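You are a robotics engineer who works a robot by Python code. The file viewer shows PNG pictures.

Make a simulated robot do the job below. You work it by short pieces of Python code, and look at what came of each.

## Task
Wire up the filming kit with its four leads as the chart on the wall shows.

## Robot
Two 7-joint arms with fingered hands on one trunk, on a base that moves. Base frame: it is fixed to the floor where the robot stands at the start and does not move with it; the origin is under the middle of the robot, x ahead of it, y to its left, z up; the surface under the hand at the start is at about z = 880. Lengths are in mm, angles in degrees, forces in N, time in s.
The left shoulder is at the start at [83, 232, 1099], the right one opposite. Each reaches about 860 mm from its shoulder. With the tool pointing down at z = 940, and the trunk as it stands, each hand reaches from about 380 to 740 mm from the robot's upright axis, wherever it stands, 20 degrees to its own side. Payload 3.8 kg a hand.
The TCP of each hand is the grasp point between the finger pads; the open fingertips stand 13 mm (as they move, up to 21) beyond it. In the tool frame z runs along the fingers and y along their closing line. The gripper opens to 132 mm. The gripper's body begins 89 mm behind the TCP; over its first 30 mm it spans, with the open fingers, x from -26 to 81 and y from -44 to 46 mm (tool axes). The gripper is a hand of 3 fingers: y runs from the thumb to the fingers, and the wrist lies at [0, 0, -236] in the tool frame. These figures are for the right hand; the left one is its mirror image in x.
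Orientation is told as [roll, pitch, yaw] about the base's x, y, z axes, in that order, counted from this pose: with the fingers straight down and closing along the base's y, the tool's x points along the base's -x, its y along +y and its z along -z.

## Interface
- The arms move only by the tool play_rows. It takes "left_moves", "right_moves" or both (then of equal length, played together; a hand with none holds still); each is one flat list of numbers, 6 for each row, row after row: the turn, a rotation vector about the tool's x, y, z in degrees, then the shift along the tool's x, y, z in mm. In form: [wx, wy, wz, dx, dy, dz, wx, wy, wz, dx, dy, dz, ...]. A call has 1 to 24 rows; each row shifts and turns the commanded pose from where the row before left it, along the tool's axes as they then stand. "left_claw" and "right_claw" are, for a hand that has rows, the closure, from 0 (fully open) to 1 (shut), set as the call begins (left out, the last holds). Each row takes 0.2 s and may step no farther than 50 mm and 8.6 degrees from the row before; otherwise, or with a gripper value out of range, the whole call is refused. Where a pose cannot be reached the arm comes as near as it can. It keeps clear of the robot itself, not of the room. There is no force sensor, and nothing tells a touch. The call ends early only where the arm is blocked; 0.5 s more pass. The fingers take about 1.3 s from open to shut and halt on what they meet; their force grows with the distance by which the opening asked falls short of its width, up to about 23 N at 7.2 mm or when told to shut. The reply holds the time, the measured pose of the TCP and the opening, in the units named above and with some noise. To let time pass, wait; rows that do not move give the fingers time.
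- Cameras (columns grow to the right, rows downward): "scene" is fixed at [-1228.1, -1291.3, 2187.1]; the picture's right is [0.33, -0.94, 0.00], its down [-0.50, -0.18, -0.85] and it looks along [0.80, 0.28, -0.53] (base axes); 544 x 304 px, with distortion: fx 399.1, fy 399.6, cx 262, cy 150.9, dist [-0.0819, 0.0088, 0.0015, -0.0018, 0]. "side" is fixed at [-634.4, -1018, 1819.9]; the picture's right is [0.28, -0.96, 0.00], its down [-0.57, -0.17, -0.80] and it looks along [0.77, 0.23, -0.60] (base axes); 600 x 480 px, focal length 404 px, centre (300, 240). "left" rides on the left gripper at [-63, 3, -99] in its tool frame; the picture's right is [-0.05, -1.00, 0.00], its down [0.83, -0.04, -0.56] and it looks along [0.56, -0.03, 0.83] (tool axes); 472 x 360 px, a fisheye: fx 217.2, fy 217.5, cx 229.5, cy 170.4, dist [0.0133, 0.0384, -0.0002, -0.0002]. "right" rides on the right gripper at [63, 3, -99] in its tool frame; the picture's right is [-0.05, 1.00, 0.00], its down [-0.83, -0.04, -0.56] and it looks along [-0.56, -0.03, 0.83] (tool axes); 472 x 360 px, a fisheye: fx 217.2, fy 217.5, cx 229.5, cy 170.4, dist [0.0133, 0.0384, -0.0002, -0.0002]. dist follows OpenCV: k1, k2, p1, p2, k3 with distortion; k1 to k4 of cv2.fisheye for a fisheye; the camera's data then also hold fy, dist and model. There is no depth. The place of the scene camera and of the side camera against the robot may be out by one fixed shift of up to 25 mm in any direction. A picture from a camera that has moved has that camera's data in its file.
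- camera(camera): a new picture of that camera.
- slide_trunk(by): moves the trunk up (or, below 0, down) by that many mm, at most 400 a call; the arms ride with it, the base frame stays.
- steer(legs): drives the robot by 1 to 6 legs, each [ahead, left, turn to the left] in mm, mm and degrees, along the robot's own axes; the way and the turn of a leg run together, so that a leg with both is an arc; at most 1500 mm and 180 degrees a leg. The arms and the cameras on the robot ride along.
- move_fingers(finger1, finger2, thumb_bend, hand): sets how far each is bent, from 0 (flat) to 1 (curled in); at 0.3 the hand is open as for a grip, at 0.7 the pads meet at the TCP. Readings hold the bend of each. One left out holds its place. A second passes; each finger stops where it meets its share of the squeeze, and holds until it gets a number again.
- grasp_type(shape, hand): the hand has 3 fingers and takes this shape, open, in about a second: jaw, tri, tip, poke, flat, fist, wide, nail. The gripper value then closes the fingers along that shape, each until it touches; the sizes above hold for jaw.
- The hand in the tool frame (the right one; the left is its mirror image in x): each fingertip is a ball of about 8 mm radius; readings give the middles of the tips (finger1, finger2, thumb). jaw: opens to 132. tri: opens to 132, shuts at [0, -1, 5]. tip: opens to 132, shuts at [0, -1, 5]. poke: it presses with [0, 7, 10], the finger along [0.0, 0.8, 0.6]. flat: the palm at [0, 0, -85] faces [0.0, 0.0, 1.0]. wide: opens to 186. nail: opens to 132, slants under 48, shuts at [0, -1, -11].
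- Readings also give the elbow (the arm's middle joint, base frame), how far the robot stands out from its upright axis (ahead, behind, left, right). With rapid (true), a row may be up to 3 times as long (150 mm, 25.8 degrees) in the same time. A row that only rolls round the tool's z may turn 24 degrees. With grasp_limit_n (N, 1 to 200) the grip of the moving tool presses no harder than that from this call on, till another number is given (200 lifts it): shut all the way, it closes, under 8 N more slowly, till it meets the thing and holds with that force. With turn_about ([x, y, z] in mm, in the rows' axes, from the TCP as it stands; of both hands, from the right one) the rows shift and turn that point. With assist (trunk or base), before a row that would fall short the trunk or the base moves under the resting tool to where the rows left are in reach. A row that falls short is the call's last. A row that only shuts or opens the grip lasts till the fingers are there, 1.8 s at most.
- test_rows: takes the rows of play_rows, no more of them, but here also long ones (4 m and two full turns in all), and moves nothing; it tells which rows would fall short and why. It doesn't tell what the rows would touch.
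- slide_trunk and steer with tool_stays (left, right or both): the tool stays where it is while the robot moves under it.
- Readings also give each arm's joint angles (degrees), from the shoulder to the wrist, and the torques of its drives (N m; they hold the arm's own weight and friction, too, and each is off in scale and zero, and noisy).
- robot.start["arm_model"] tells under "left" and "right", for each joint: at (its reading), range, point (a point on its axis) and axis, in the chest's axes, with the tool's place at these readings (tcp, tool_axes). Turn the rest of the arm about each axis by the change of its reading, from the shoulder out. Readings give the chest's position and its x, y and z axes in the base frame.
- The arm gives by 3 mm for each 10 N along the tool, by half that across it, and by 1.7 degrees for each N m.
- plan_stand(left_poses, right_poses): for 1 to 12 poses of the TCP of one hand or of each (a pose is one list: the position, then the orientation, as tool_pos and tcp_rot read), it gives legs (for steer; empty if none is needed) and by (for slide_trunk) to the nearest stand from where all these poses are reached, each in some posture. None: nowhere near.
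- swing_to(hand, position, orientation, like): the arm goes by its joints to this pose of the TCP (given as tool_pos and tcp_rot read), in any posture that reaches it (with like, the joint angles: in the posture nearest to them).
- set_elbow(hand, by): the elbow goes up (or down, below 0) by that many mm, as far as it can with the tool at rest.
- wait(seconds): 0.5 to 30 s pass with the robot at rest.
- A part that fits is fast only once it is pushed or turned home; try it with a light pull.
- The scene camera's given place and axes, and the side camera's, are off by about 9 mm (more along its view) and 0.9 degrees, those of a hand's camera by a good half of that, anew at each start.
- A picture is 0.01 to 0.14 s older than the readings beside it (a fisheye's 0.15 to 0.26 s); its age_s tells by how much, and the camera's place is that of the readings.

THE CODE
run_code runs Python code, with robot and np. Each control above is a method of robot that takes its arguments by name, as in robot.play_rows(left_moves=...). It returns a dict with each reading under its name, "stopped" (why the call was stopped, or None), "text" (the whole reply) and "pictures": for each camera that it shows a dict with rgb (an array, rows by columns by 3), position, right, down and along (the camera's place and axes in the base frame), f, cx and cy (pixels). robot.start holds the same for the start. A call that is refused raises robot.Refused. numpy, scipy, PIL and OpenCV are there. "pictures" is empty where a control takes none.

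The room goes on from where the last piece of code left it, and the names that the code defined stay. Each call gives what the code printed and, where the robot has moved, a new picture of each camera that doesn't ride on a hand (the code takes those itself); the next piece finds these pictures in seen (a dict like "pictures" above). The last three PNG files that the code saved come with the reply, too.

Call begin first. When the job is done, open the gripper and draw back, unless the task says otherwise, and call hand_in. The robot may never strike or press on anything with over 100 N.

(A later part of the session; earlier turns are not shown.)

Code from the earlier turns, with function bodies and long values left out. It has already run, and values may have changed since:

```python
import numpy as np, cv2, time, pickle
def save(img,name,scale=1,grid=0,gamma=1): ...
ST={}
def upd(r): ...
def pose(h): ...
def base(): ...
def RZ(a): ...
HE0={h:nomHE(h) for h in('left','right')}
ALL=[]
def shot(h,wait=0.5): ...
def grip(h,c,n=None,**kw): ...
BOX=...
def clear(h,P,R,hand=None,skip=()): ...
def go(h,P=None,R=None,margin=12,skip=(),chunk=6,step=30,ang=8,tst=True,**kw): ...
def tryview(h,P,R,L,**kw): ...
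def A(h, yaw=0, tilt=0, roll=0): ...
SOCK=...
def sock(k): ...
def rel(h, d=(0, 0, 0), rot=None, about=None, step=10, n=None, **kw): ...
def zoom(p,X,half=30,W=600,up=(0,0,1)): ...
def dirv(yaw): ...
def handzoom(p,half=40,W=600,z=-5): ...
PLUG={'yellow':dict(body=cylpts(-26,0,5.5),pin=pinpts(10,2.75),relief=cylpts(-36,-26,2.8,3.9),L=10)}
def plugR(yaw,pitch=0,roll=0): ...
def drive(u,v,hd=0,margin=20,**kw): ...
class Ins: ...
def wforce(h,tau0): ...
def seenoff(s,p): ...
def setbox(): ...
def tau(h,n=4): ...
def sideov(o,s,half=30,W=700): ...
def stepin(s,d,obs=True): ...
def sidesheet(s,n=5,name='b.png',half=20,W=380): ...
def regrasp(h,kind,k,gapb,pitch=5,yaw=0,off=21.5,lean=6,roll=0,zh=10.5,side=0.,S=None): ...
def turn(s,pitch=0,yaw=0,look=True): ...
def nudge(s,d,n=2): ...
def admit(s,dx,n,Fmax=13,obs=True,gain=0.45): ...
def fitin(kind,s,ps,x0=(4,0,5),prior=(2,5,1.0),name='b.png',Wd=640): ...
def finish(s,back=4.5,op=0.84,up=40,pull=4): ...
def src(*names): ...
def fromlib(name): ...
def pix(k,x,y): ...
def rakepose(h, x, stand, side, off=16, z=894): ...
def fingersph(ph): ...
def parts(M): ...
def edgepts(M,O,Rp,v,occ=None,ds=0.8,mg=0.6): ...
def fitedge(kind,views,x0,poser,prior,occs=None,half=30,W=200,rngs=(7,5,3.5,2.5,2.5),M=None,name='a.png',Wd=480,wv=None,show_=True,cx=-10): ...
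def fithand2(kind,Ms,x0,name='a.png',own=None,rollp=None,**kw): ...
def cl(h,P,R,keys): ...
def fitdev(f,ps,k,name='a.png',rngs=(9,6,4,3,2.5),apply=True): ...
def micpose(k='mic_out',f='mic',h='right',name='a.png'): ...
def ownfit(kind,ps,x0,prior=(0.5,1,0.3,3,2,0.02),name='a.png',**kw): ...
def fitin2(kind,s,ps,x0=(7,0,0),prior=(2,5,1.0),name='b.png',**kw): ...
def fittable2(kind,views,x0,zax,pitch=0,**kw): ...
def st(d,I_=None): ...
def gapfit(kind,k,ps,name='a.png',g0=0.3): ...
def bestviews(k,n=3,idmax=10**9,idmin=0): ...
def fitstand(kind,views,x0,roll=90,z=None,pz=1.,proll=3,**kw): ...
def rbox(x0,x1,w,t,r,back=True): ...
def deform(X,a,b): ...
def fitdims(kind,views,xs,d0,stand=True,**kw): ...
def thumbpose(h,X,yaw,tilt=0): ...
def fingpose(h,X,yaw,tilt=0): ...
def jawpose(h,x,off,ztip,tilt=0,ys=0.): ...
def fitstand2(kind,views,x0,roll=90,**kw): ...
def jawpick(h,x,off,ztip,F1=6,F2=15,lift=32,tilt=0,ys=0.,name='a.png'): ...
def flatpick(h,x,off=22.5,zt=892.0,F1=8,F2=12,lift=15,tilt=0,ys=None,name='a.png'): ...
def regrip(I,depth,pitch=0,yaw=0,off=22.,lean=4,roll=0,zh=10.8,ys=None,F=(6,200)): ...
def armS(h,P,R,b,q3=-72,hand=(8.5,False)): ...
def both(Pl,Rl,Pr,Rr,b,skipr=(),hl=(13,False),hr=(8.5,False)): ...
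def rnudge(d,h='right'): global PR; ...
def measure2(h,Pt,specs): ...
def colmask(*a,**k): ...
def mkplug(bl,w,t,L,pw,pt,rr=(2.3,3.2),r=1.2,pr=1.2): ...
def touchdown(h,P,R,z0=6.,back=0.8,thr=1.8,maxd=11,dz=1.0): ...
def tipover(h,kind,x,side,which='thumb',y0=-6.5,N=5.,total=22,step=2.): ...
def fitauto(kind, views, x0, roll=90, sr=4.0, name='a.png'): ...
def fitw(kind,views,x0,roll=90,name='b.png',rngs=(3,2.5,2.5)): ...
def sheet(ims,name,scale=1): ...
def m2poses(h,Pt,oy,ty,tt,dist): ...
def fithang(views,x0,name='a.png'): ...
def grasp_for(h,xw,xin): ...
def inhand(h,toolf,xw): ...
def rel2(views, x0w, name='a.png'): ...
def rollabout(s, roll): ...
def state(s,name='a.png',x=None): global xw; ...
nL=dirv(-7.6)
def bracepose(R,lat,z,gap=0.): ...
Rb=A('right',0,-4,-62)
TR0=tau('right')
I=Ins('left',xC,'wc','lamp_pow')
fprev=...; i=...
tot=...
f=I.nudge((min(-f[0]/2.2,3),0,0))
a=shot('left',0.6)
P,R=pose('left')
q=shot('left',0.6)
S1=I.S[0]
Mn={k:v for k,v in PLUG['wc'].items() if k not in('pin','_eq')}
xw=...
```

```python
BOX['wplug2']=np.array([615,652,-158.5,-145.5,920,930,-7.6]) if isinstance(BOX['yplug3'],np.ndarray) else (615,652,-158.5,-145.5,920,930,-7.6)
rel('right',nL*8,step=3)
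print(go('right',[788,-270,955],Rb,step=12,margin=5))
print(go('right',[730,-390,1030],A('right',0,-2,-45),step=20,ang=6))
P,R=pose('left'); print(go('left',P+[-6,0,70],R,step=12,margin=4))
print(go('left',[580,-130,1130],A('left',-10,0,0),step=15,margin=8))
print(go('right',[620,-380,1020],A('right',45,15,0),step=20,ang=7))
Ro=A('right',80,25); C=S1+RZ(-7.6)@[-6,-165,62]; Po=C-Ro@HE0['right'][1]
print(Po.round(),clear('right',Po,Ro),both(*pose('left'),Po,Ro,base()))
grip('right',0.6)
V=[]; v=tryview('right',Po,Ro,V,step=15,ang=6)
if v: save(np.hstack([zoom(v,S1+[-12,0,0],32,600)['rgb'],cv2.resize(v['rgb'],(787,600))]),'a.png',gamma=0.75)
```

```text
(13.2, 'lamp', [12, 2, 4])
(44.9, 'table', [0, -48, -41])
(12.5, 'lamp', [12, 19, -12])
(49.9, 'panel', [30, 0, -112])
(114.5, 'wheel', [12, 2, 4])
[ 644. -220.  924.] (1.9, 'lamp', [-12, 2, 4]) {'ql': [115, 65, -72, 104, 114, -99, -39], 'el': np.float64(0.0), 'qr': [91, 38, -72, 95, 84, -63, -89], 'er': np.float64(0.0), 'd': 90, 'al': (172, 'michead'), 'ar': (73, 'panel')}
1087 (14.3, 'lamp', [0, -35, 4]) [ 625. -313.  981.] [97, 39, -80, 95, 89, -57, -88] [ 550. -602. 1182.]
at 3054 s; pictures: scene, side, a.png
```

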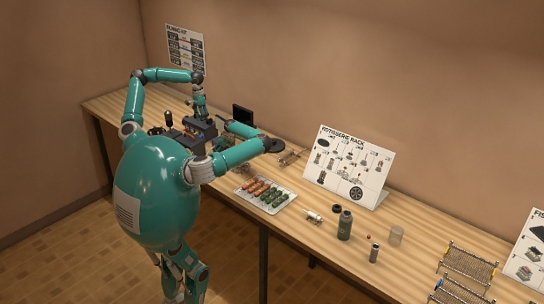

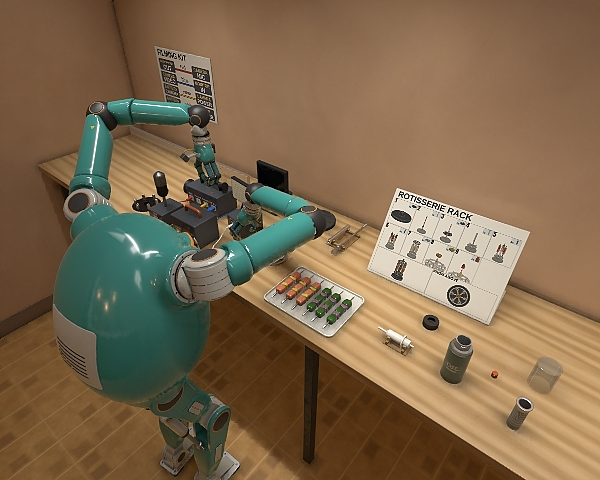

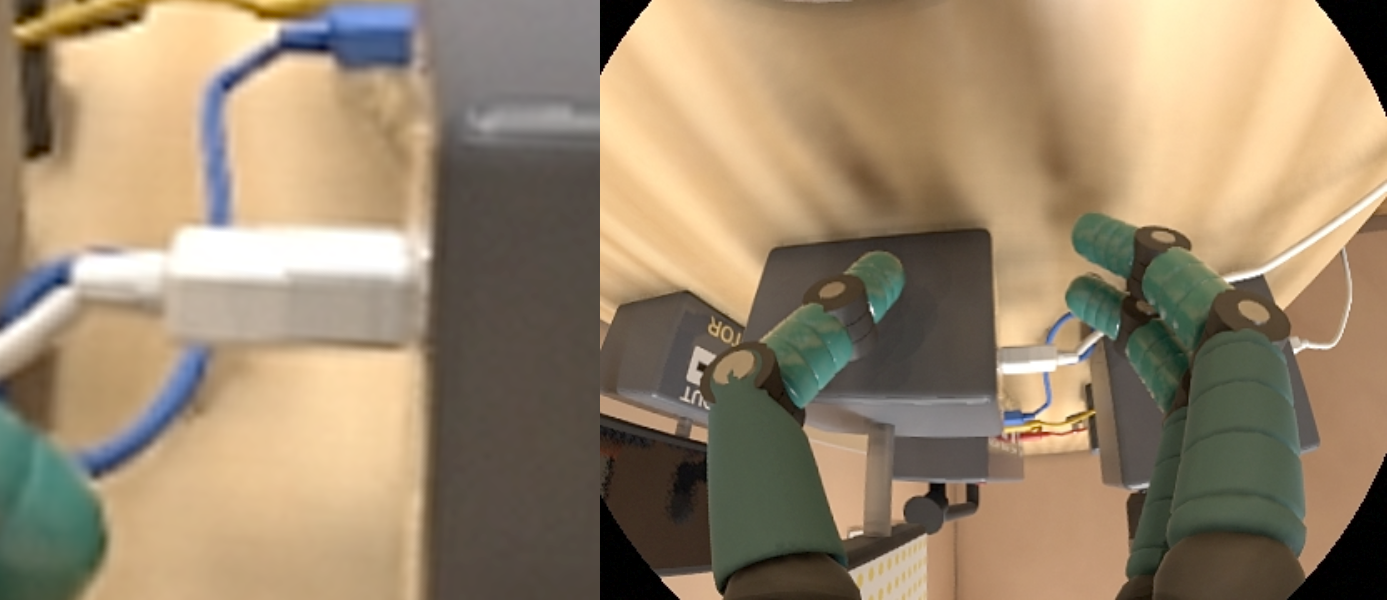

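```python
P,R=pose('right'); print(go('right',P+[-5,-60,60],R,step=12,margin=8))
print(go('right',[560,-470,1120],A('right',20,10,0),step=20,ang=7))
grip('left',0.3)
V=[]
for P,R in (([650,-90,1120],A('left',0,5,0)),([640,40,1100],A('left',0,5,0))):
    tryview('left',np.array(P,float),R,V,step=20,ang=6,margin=20)
ims=[]
for v in V:
    ims.append(cv2.resize(v['rgb'],(944,720),interpolation=cv2.INTER_CUBIC)[::-1,::-1])
save(np.hstack(ims),'a.png',gamma=0.8)
```

```text
(19.6, 'lamp', [0, -35, 4])
(70.9, 'panel', [0, -35, 4])
1088 (32.7, 'panel', [12, 54, 4]) [ 585.  -94. 1207.] [128, 65, -100, 92, 116, -84, -46] [ 398.   95. 1355.]
1089 (32.5, 'panel', [12, 54, 4]) [ 573.   35. 1186.] [125, 80, -102, 92, 113, -84, -61] [ 344.  158. 1325.]
at 3066 s; pictures: scene, side, a.png
```

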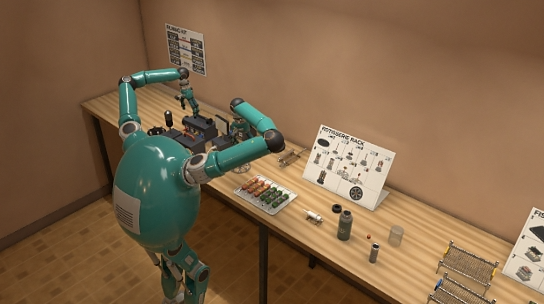

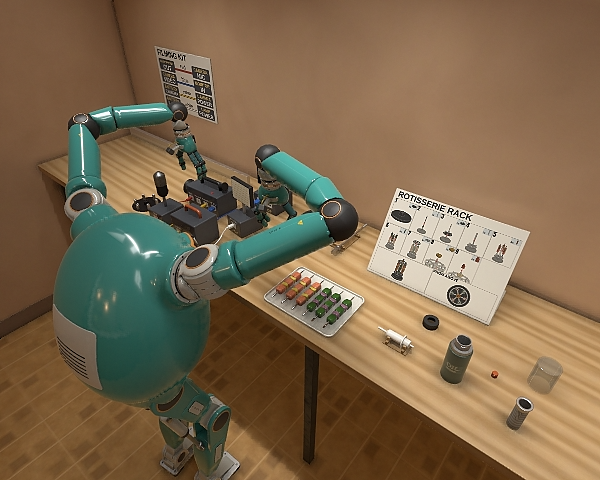

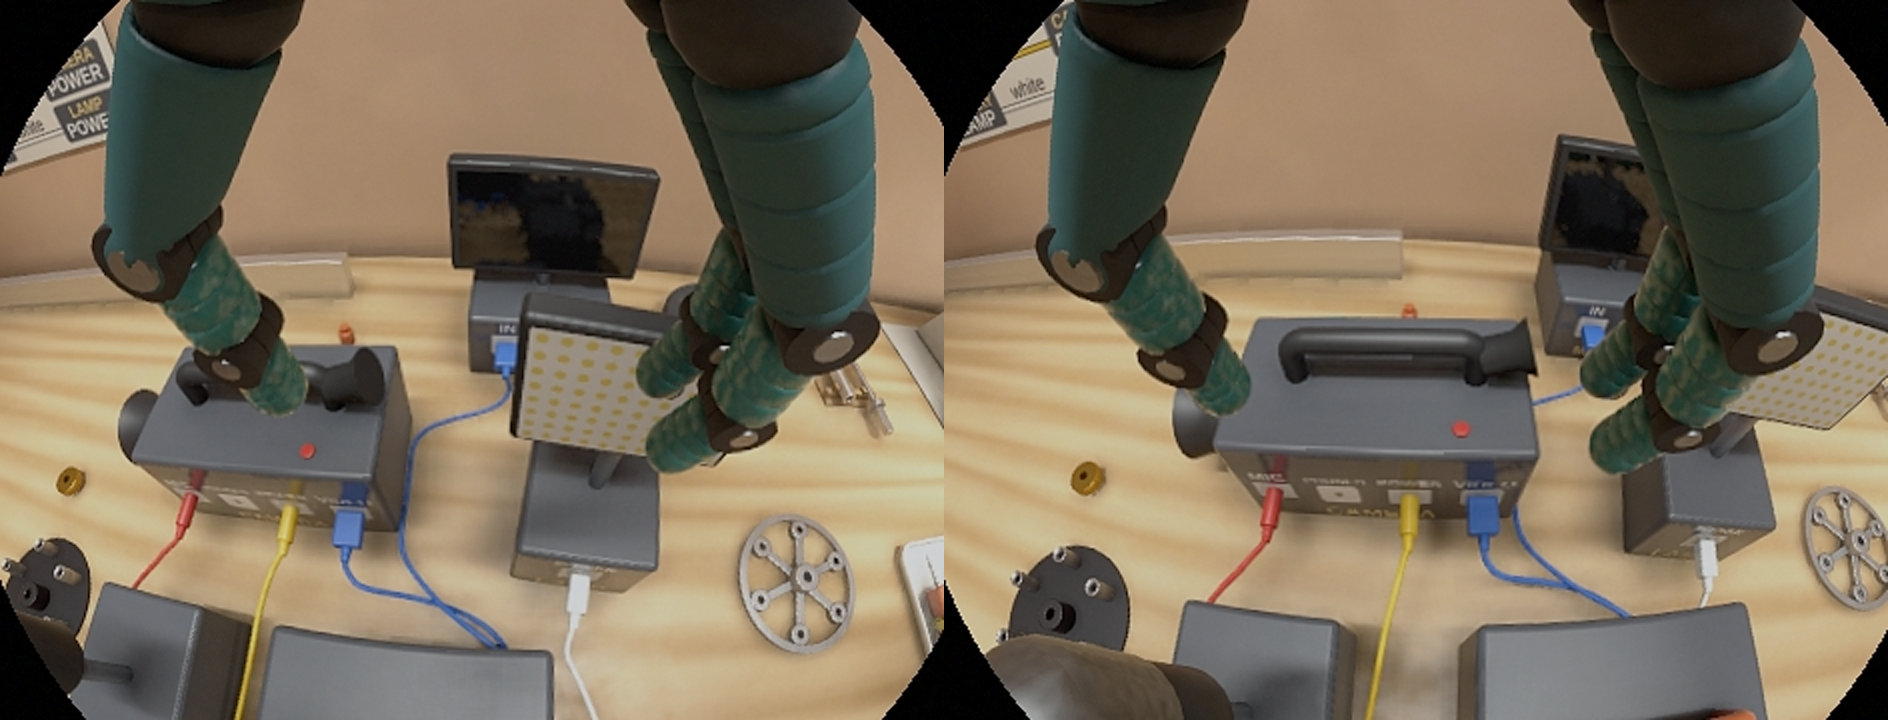

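```python
print(go('left',[640,-30,1200],A('left',0,5,0),step=20,margin=20))
print(go('left',[620,-110,1210],A('left',0,10,0),step=20,margin=20))
print(go('right',[600,-480,1200],A('right',0,10,0),step=20,ang=7))
drive(-100,-325,0)
drive(-100,-150,0)
print(base(),pose('left')[0].round(),pose('right')[0].round())
V=[]
tryview('left',np.array([380,10,1010.]),A('left',0,20,0),V,step=20,ang=6,margin=25)
tryview('left',np.array([420,120,1250.]),A('left',15,55,0),V,step=20,ang=6,margin=25)
save(np.hstack([cv2.resize(v['rgb'],(944,720),interpolation=cv2.INTER_CUBIC)[::-1,::-1] for v in V]),'a.png',gamma=0.8)
```

```text
(70.5, 'michead', [0, -60, -15])
move off by [ 0.7 -3.5 -0.3] 0.4
(107.7, 'panel', [12, 54, 4])
(198.4, 'skew', [0, -35, 4])
[ -99.04503388 -147.74498727   -0.1       ] [ 368.   20. 1210.] [ 316. -345. 1200.]
move off by [ 0.5  2.9 -1.2] 0.4
1090 (86.3, 'yplug3', [12, 54, 4]) [ 293.    7. 1076.] [123, 66, -106, 118, 89, -63, -13] [ 173.  266. 1329.]
move off by [-3.2  0.9  1.1] 0.5
1091 (88.4, 'bat', [12, 54, 4]) [ 313.   87. 1256.] [141, 85, -98, 122, 72, -81, -8] [  77.  321. 1362.]
at 3084 s; pictures: scene, side, a.png
```

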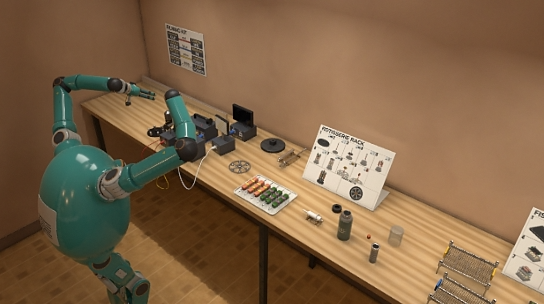

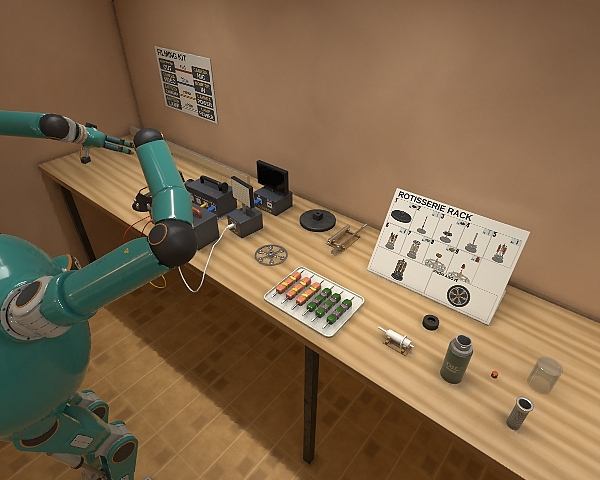

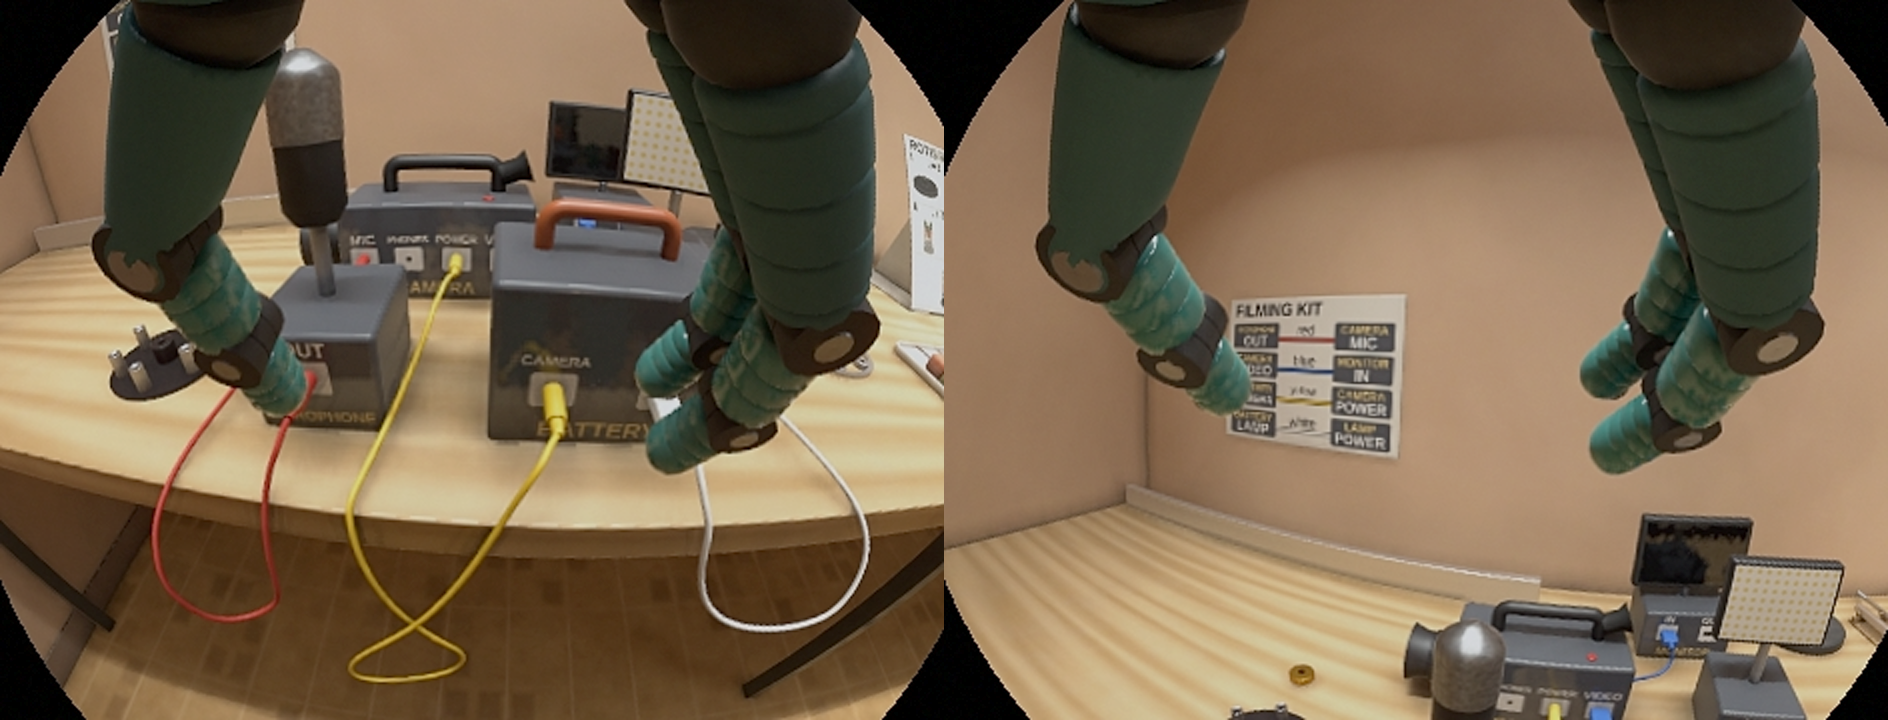

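```python
print(go('left',[400,0,1150],A('left',0,10,0),step=20,ang=6,margin=25))
V=[]
for vv in (-60,20):
    R=A('left',0,-8,0); C=np.array([470,vv,1150.]); tryview('left',C-R@HE0['left'][1],R,V,step=15,ang=6,margin=15)
ims=[]
if V:
    for k,v in (('bat_lamp',V[0]),('bat_cam',V[0]),([k for k in SOCK if k.startswith('mic')][0],V[-1])):
        ims.append(zoom(v,sock(k)[0]+[-12,0,0],34,500,up=(1,0,0))['rgb'])
    save(np.hstack(ims),'a.png',gamma=0.75)
print(list(SOCK))
```

```text
move off by [ 1.8 -2.7  2.2] 0.2
(127.1, 'michead', [0, -54, 4])
skip path too near: (7.1, 'bath', [12, 54, 4])
skip path too near: (6.7, 'bath', [12, 54, 4])
['bat_cam', 'bat_lamp', 'mic_out', 'cam_mic', 'cam_ph', 'cam_pow', 'cam_vid', 'lamp_pow', 'mon_in', 'mon_out']
at 3086 s; pictures: scene, side
```

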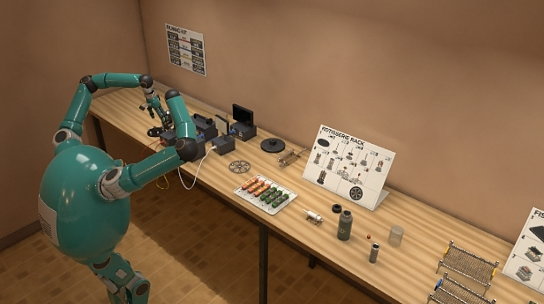

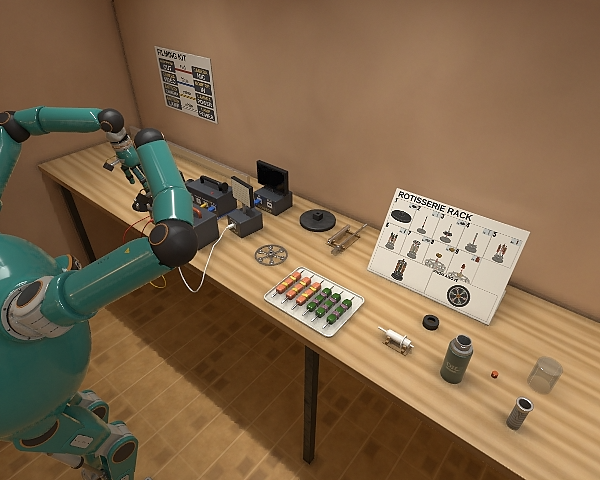

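```python
V=[]
for vv in (-55,20):
    R=A('left',0,-4,0); C=np.array([440,vv,1175.]); tryview('left',C-R@HE0['left'][1],R,V,step=15,ang=6,margin=20)
ims=[]
if V:
    for k,v in (('bat_lamp',V[0]),('bat_cam',V[0]),('mic_out',V[-1])):
        ims.append(zoom(v,sock(k)[0]+[-12,0,0],34,500,up=(1,0,0))['rgb'])
    save(np.hstack(ims),'a.png',gamma=0.75)
    save(np.hstack([cv2.resize(v['rgb'],(944,720),interpolation=cv2.INTER_CUBIC)[::-1,::-1] for v in V]),'b.png',gamma=0.8)
```

```text
1092 (42.9, 'bath', [12, 54, 4]) [ 443.  -58. 1169.] [120, 33, -96, 45, 119, -95, -55] [ 254.   95. 1286.]
1093 (25.6, 'michead', [0, -59, -45]) [ 444.   18. 1167.] [118, 43, -97, 51, 118, -94, -60] [ 246.  152. 1288.]
at 3092 s; pictures: scene, side, a.png, b.png
```

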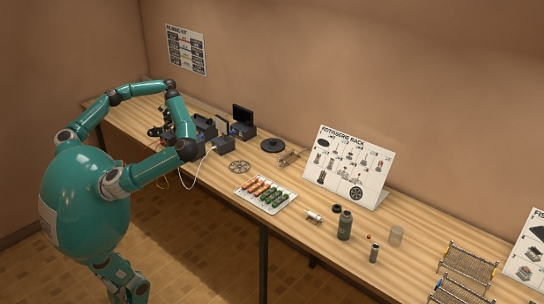

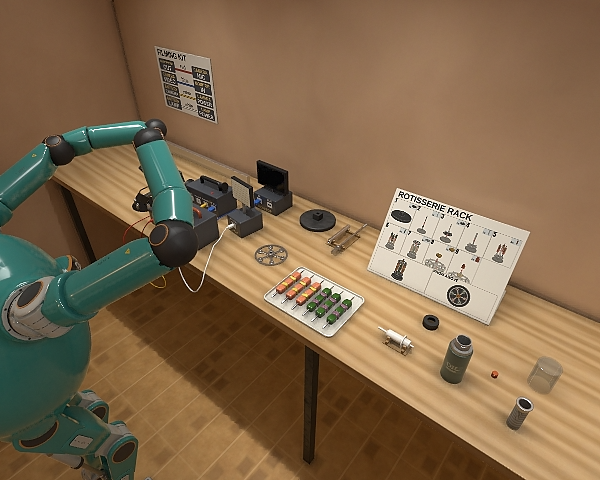

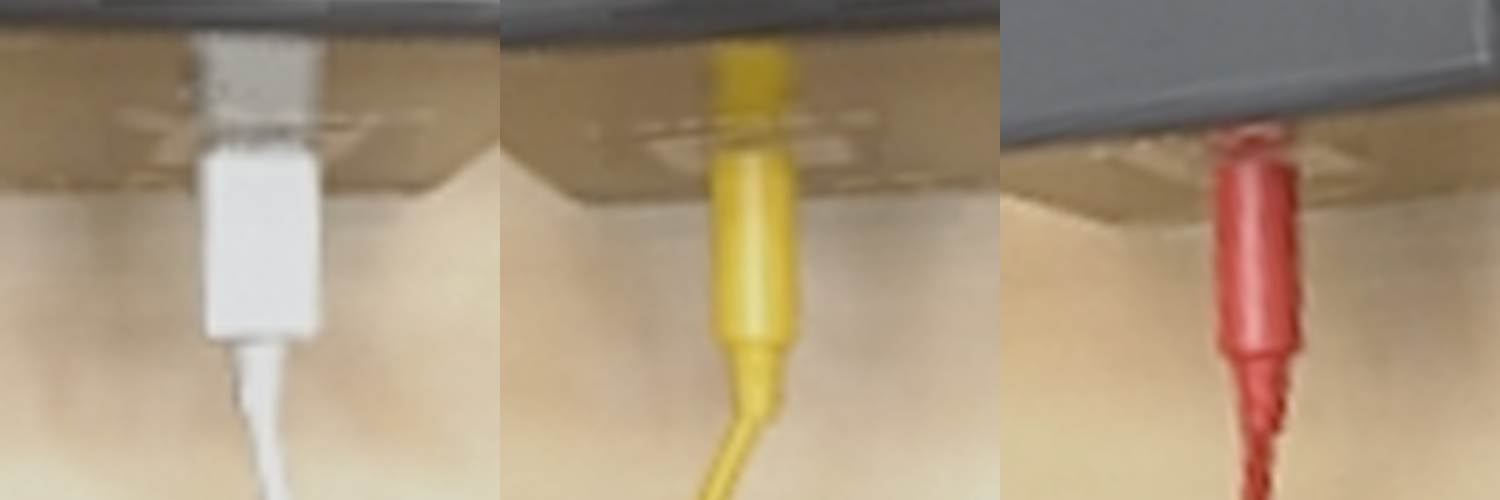

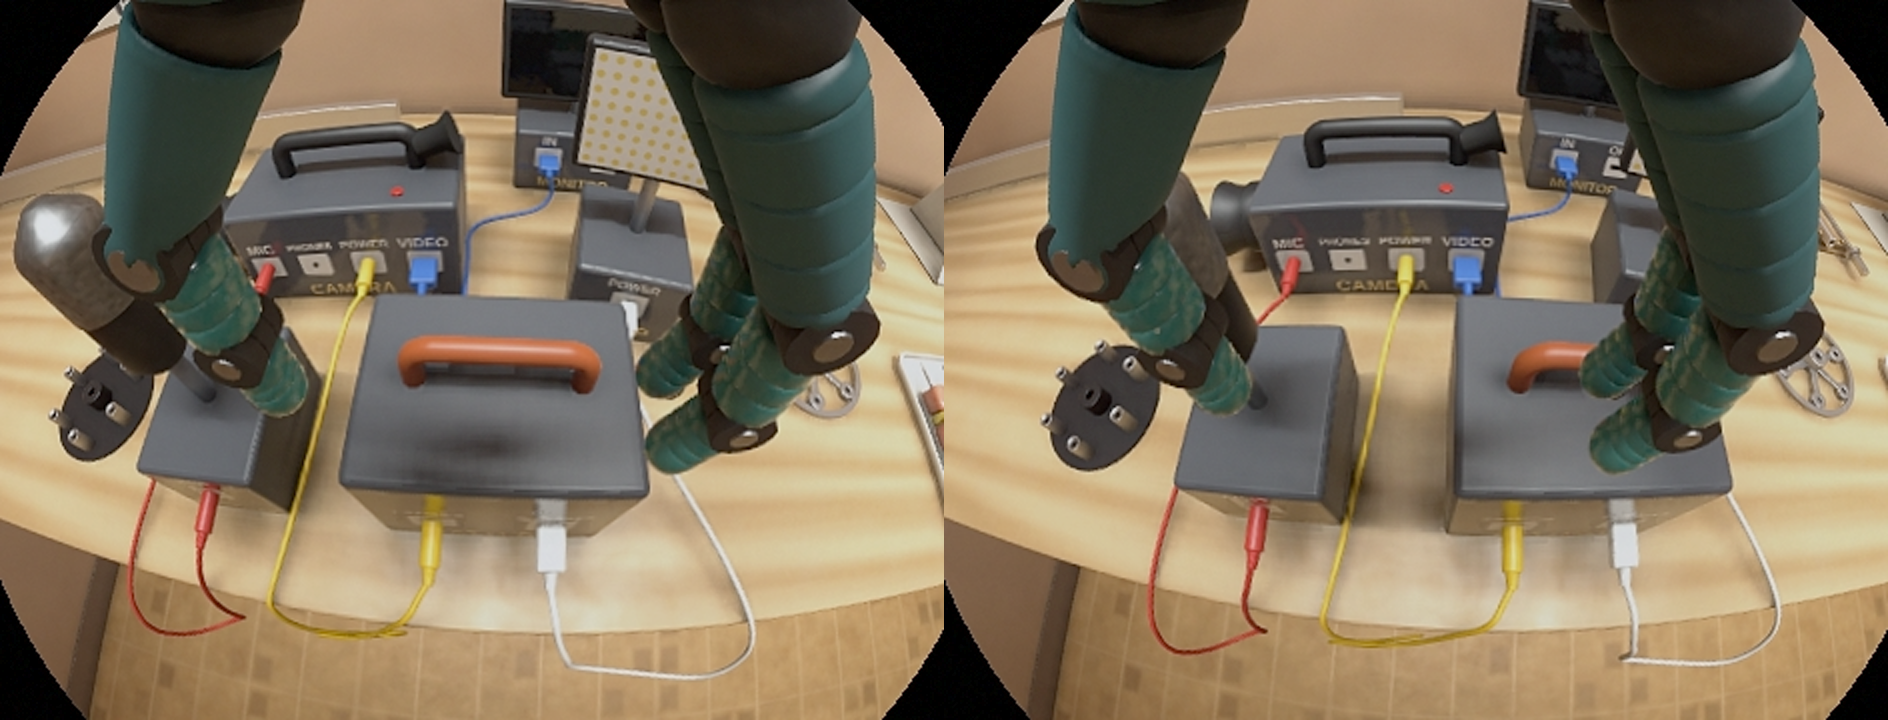

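```python
print(go('left',[370,40,1120],A('left',0,5,0),step=20,ang=6,margin=20))
print(go('right',[350,-340,1100],A('right',0,5,0),step=20,ang=6,margin=20))
grip('left',0.0); grip('right',0.0)
drive(-330,60,0)
upd(robot.wait(seconds=3))
s1=robot.camera(camera='side')['pictures']['side']['rgb']; s0=robot.start['pictures']['side']['rgb']
f=lambda im:cv2.resize(im[110:400,90:590],(1000,580),interpolation=cv2.INTER_CUBIC)
save(np.vstack([f(s0),f(s1)]),'a.png')
g=lambda im:cv2.resize(im[140:300,115:335],(880,640),interpolation=cv2.INTER_CUBIC)
save(np.hstack([g(s0),g(s1)]),'b.png',gamma=0.85)
print(base(), ST['left_opening'], ST['right_opening'])
```

```text
(31.4, 'michead', [0, -59, -45])
(216.1, 'table', [-12, 35, 4])
[-333.19135583   53.2444401     0.3       ] 131.9 131.4
at 3104 s; pictures: scene, side, a.png, b.png
```

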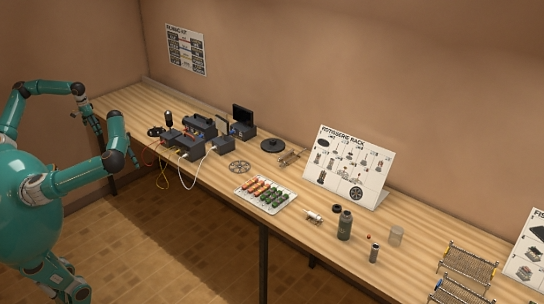

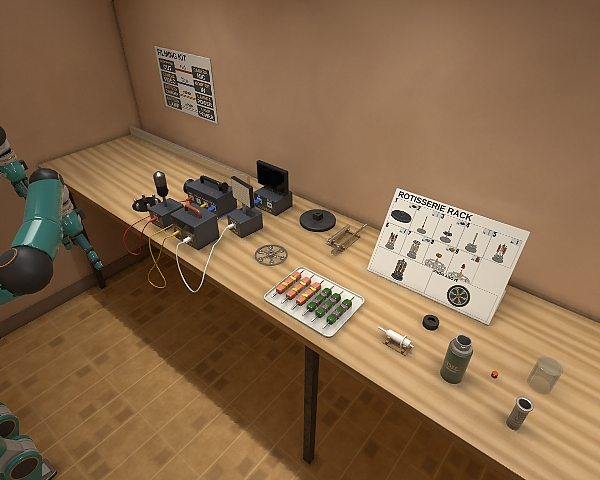

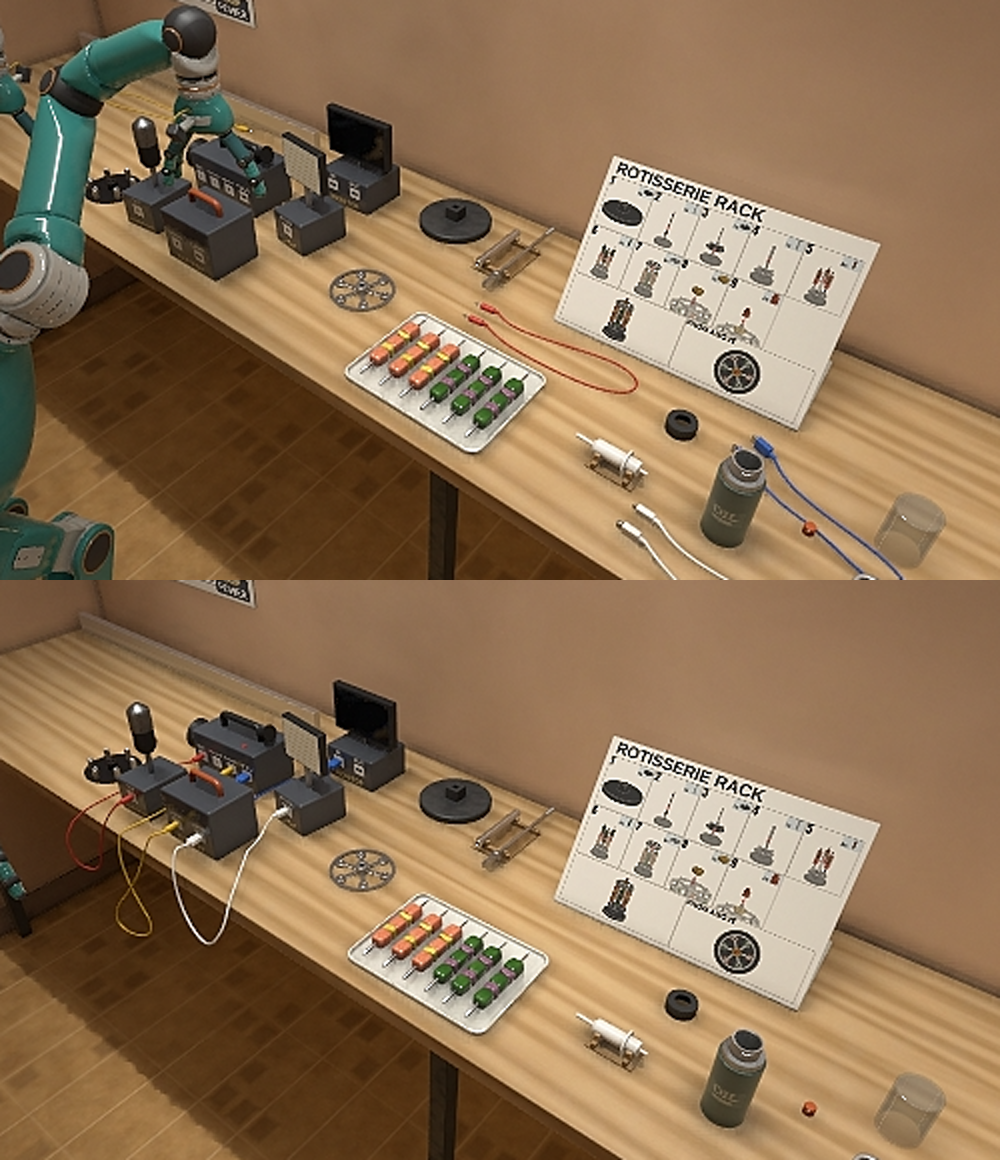

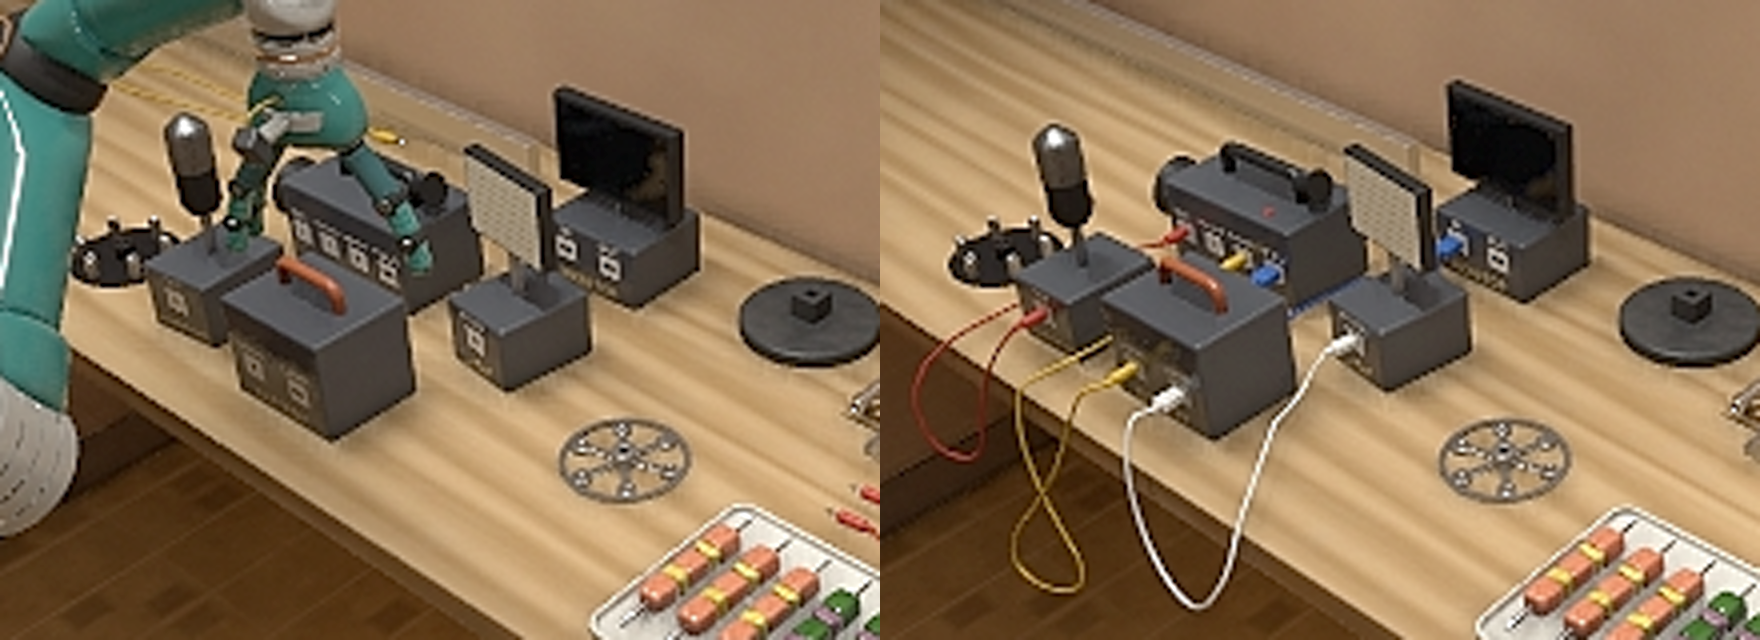

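Request:
hand_in()

```text
Handed in.
```

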